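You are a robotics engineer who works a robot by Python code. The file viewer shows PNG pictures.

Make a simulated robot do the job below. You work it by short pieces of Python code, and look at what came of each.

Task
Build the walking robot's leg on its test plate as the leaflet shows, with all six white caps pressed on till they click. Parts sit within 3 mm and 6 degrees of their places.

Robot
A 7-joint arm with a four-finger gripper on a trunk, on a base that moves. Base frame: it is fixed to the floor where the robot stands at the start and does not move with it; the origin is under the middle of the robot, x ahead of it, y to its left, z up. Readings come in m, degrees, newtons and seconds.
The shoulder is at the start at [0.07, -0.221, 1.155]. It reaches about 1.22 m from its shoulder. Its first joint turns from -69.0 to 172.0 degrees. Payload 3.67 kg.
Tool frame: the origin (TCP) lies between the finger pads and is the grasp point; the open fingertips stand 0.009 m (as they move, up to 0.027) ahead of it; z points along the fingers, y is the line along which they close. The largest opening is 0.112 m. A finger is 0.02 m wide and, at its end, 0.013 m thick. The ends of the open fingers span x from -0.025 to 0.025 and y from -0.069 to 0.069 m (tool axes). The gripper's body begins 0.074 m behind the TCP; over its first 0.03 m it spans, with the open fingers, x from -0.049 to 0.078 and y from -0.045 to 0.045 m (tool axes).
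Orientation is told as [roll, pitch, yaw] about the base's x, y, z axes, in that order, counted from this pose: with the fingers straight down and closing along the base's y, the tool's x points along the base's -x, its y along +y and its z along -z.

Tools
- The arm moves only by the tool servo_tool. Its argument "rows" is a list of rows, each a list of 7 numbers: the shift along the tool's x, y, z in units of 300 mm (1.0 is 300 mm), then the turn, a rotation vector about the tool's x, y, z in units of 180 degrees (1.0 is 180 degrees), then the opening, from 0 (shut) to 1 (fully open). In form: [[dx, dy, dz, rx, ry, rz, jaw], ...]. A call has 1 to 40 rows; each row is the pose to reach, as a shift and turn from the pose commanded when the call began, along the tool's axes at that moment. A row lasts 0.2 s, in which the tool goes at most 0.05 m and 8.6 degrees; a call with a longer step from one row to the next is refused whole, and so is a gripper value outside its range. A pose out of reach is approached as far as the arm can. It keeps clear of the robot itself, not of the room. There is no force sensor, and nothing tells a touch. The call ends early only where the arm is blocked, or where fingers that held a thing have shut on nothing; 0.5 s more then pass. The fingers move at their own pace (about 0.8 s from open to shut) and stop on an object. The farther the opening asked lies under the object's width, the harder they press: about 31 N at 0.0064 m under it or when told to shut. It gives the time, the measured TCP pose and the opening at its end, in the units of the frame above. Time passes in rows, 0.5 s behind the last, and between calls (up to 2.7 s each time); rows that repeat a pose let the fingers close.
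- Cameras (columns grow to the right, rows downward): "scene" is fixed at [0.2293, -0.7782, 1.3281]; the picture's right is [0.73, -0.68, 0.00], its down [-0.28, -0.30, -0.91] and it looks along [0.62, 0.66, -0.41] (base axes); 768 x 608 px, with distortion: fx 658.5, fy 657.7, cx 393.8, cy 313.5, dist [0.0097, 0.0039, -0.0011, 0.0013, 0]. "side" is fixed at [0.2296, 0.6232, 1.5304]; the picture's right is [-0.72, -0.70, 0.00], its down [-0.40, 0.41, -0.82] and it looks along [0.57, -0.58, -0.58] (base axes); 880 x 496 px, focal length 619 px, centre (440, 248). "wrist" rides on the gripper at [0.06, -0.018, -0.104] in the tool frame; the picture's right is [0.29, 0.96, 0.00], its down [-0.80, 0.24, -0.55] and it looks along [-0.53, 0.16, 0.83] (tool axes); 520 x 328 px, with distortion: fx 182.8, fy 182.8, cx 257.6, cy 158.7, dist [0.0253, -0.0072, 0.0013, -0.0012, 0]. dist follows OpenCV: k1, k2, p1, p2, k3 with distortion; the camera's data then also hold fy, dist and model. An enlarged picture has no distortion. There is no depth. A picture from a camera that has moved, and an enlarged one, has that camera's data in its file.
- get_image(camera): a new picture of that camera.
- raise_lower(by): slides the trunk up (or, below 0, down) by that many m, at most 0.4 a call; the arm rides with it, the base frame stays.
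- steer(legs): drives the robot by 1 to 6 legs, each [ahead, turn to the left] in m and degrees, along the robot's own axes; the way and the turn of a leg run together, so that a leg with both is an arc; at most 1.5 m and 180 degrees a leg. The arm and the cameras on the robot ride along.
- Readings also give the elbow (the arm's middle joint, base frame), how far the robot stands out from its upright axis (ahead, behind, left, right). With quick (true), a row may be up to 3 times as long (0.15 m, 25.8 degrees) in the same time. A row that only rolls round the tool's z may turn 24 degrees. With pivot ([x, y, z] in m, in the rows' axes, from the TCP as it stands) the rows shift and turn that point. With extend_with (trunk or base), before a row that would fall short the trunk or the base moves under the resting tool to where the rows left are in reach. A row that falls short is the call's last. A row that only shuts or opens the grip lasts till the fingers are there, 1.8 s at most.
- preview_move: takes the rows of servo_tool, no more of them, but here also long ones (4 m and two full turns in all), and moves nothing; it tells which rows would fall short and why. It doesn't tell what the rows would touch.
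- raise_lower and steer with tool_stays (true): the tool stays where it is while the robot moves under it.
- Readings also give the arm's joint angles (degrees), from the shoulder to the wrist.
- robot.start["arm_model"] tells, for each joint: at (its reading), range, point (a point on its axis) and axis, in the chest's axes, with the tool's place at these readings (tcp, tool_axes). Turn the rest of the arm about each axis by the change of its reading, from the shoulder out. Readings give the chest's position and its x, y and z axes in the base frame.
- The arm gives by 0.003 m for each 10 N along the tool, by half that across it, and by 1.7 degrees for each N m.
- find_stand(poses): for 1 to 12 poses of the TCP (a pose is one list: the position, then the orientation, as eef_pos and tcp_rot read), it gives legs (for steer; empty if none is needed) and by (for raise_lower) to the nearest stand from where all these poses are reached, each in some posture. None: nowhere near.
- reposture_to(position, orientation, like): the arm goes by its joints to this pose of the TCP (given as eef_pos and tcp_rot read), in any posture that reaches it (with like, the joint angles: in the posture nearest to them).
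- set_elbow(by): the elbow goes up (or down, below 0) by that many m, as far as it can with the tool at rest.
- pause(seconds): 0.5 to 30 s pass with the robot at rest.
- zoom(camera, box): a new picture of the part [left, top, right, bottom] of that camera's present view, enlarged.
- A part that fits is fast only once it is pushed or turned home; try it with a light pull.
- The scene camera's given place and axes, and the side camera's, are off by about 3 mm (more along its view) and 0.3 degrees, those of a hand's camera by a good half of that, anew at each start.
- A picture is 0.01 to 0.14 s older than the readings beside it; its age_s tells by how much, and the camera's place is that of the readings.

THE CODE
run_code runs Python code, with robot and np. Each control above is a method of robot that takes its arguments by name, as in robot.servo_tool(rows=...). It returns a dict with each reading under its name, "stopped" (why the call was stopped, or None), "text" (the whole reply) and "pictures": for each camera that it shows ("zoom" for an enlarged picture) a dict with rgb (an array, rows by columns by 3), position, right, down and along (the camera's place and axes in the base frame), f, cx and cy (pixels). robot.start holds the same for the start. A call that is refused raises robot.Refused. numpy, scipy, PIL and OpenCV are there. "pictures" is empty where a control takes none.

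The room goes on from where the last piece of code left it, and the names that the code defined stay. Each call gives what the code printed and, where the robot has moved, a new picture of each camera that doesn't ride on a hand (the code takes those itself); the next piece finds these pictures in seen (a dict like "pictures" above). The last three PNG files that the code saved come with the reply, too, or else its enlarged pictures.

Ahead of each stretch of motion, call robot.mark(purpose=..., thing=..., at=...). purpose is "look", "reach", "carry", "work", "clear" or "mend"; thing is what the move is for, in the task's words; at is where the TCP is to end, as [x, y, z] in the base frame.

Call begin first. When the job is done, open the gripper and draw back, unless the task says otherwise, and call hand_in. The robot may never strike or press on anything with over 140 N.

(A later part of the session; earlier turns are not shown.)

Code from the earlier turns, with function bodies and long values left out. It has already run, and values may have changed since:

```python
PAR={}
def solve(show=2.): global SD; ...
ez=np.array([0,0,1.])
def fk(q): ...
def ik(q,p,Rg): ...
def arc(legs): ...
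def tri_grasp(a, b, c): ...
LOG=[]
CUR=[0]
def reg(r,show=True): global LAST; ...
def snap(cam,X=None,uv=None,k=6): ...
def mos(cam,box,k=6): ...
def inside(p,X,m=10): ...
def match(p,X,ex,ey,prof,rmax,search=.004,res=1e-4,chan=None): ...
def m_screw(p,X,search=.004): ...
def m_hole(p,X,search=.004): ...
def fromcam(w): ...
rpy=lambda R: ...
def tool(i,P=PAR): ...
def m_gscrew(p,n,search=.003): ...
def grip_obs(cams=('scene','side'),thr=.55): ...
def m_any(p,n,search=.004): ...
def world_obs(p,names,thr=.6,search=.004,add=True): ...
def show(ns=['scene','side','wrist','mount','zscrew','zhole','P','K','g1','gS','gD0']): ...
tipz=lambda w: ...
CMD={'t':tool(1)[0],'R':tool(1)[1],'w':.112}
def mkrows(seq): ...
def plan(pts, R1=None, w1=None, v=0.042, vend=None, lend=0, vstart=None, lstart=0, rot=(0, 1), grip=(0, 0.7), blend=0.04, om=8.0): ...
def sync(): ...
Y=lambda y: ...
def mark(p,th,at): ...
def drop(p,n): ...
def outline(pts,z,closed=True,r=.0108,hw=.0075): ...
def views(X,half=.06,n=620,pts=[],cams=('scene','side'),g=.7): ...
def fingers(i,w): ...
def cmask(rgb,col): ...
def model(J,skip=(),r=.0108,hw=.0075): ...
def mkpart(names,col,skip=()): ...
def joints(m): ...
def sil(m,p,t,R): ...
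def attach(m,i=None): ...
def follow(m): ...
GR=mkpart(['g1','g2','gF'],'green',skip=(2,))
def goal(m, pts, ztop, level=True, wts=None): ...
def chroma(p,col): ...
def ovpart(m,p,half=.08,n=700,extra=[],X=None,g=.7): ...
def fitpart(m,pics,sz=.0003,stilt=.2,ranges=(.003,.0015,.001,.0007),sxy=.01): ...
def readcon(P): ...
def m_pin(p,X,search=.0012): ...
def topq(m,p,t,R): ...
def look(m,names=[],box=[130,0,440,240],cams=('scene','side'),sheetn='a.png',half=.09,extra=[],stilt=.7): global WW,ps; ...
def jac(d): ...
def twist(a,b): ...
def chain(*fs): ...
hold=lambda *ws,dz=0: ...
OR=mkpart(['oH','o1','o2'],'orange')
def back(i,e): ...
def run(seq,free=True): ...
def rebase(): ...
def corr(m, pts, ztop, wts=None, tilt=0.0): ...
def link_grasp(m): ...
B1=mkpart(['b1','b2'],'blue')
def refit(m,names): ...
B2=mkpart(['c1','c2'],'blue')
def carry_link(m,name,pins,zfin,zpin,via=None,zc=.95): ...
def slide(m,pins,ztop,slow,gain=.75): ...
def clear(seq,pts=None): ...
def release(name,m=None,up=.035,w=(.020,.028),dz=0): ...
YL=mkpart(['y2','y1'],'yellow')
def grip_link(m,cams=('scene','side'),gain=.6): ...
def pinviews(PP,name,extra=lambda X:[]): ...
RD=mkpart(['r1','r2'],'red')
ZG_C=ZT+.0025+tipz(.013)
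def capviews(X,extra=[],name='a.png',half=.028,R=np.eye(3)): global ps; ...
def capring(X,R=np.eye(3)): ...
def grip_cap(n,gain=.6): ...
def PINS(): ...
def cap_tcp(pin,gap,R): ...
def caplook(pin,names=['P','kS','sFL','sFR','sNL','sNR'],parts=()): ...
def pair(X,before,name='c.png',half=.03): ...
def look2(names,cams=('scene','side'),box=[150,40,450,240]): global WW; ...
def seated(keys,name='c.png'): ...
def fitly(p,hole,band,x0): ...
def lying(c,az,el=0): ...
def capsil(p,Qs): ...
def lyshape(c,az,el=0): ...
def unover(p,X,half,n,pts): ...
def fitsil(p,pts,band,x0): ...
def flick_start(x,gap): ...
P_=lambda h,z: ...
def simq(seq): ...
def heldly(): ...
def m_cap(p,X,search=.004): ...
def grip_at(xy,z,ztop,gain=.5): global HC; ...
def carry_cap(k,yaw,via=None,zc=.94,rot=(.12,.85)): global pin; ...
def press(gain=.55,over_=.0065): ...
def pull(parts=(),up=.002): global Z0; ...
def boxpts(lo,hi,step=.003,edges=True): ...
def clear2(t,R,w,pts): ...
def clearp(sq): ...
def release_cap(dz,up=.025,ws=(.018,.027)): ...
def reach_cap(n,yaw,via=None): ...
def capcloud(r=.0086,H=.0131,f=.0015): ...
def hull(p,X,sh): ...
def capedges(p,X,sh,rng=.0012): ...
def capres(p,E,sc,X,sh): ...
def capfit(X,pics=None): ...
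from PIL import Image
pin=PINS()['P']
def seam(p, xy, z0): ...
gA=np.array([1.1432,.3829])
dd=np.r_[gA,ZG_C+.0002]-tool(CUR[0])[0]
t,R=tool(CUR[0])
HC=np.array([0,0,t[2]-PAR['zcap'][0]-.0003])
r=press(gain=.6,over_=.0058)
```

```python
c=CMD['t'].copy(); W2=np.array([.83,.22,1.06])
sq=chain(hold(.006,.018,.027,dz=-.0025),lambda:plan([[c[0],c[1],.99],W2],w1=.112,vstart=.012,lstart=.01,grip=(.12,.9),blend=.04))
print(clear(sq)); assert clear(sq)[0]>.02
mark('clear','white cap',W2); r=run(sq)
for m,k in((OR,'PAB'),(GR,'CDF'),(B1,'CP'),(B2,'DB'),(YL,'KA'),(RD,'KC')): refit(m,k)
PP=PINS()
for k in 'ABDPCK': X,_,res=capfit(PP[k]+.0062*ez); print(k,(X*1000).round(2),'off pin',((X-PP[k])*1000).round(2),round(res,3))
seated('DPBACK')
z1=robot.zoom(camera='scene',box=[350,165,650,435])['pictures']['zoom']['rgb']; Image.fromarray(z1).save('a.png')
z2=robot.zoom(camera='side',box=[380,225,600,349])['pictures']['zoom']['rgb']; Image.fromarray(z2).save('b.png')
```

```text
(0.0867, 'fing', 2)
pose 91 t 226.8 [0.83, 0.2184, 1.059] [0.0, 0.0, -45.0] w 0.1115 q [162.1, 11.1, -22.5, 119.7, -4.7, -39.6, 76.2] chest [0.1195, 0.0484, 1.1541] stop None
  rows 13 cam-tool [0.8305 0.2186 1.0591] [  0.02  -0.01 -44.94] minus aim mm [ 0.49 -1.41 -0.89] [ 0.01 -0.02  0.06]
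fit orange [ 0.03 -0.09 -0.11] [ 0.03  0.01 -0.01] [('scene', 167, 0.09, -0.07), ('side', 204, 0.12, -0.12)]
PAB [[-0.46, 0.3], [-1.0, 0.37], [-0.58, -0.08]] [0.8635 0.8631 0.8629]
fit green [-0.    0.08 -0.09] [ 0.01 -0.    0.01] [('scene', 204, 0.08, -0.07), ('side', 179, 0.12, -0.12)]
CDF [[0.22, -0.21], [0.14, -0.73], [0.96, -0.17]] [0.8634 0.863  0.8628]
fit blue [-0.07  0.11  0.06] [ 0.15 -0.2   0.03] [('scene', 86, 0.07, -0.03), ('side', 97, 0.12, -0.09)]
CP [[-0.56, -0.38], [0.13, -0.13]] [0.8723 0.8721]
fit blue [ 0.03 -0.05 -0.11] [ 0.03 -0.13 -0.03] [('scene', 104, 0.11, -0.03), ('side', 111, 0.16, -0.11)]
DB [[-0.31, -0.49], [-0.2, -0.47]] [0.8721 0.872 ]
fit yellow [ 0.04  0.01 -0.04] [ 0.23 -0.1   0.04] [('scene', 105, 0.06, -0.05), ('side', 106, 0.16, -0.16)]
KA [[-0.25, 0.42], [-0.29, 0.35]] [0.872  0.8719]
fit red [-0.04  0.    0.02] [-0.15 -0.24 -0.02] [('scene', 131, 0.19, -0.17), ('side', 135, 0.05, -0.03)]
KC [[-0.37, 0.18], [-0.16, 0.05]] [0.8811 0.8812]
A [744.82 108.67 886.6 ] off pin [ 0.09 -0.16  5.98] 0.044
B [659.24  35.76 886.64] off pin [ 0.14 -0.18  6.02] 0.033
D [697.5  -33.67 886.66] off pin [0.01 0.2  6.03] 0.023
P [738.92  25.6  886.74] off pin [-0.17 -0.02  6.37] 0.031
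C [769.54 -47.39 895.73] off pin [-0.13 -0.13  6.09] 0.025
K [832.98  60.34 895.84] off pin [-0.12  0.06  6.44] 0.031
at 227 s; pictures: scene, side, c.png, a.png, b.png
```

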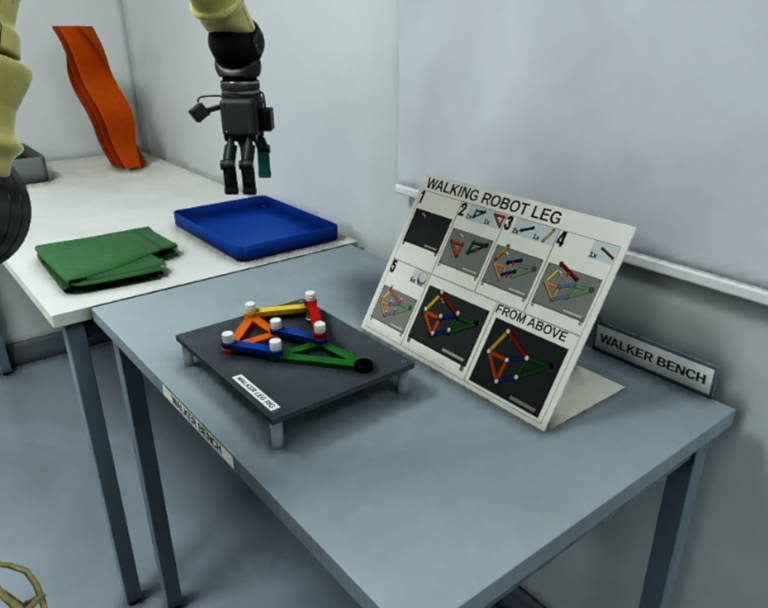

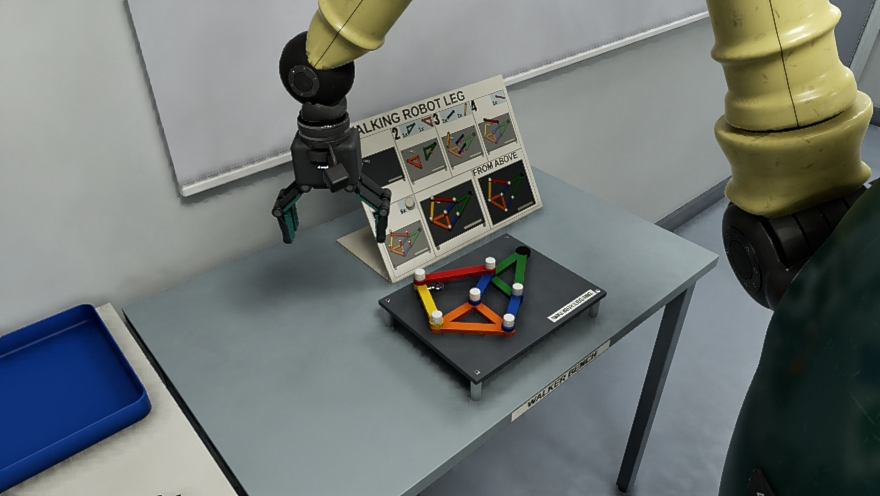

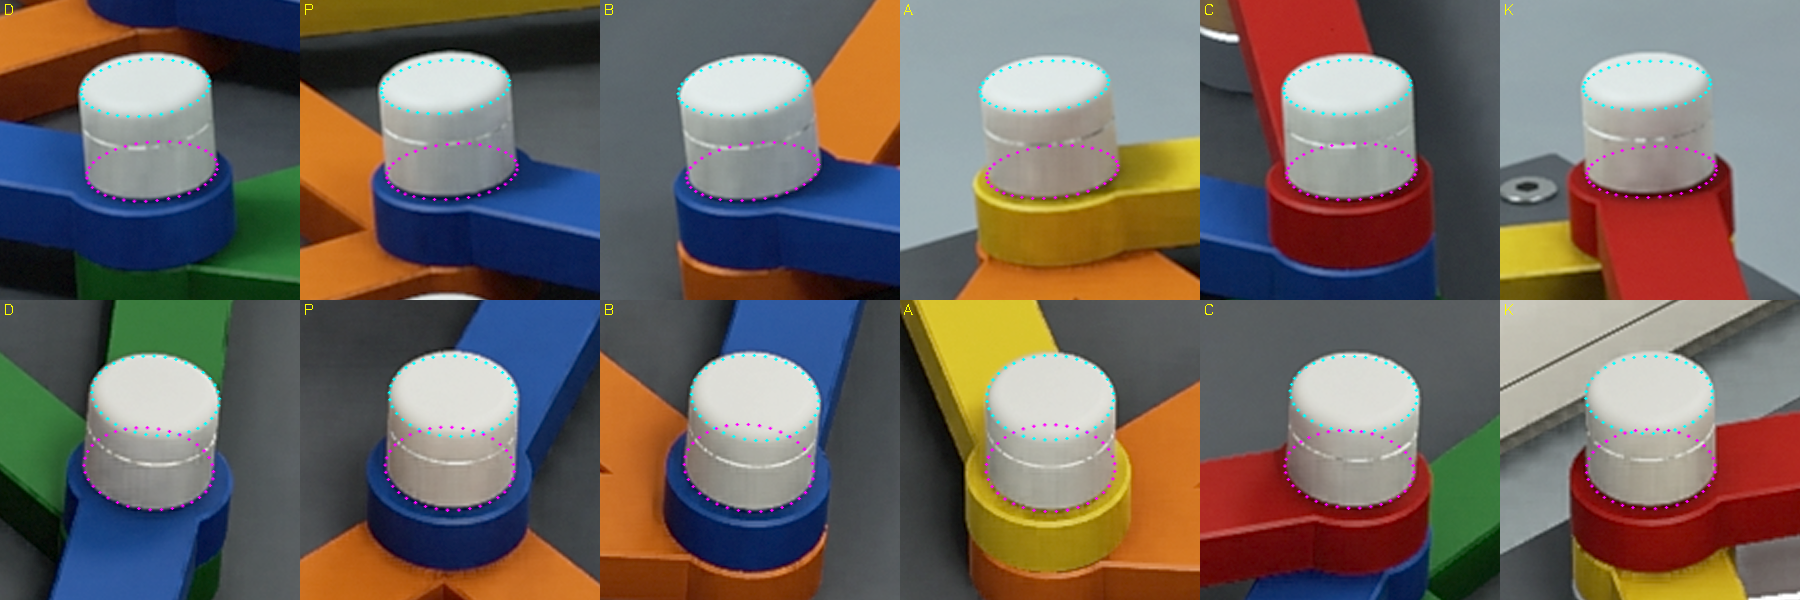

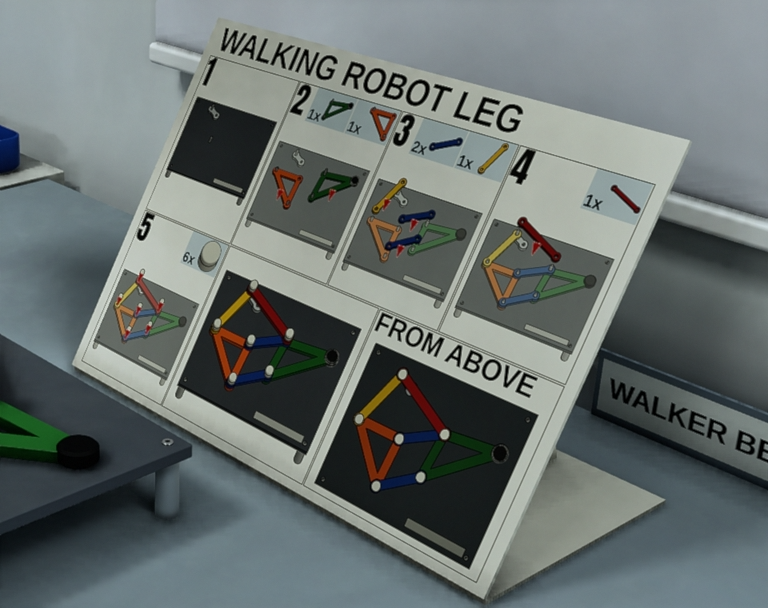

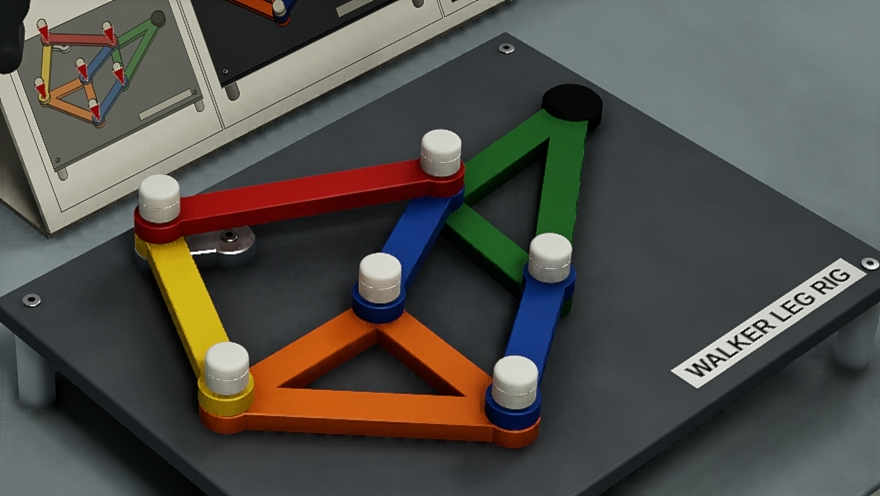

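Request:
hand_in()

```text
Handed in.
```

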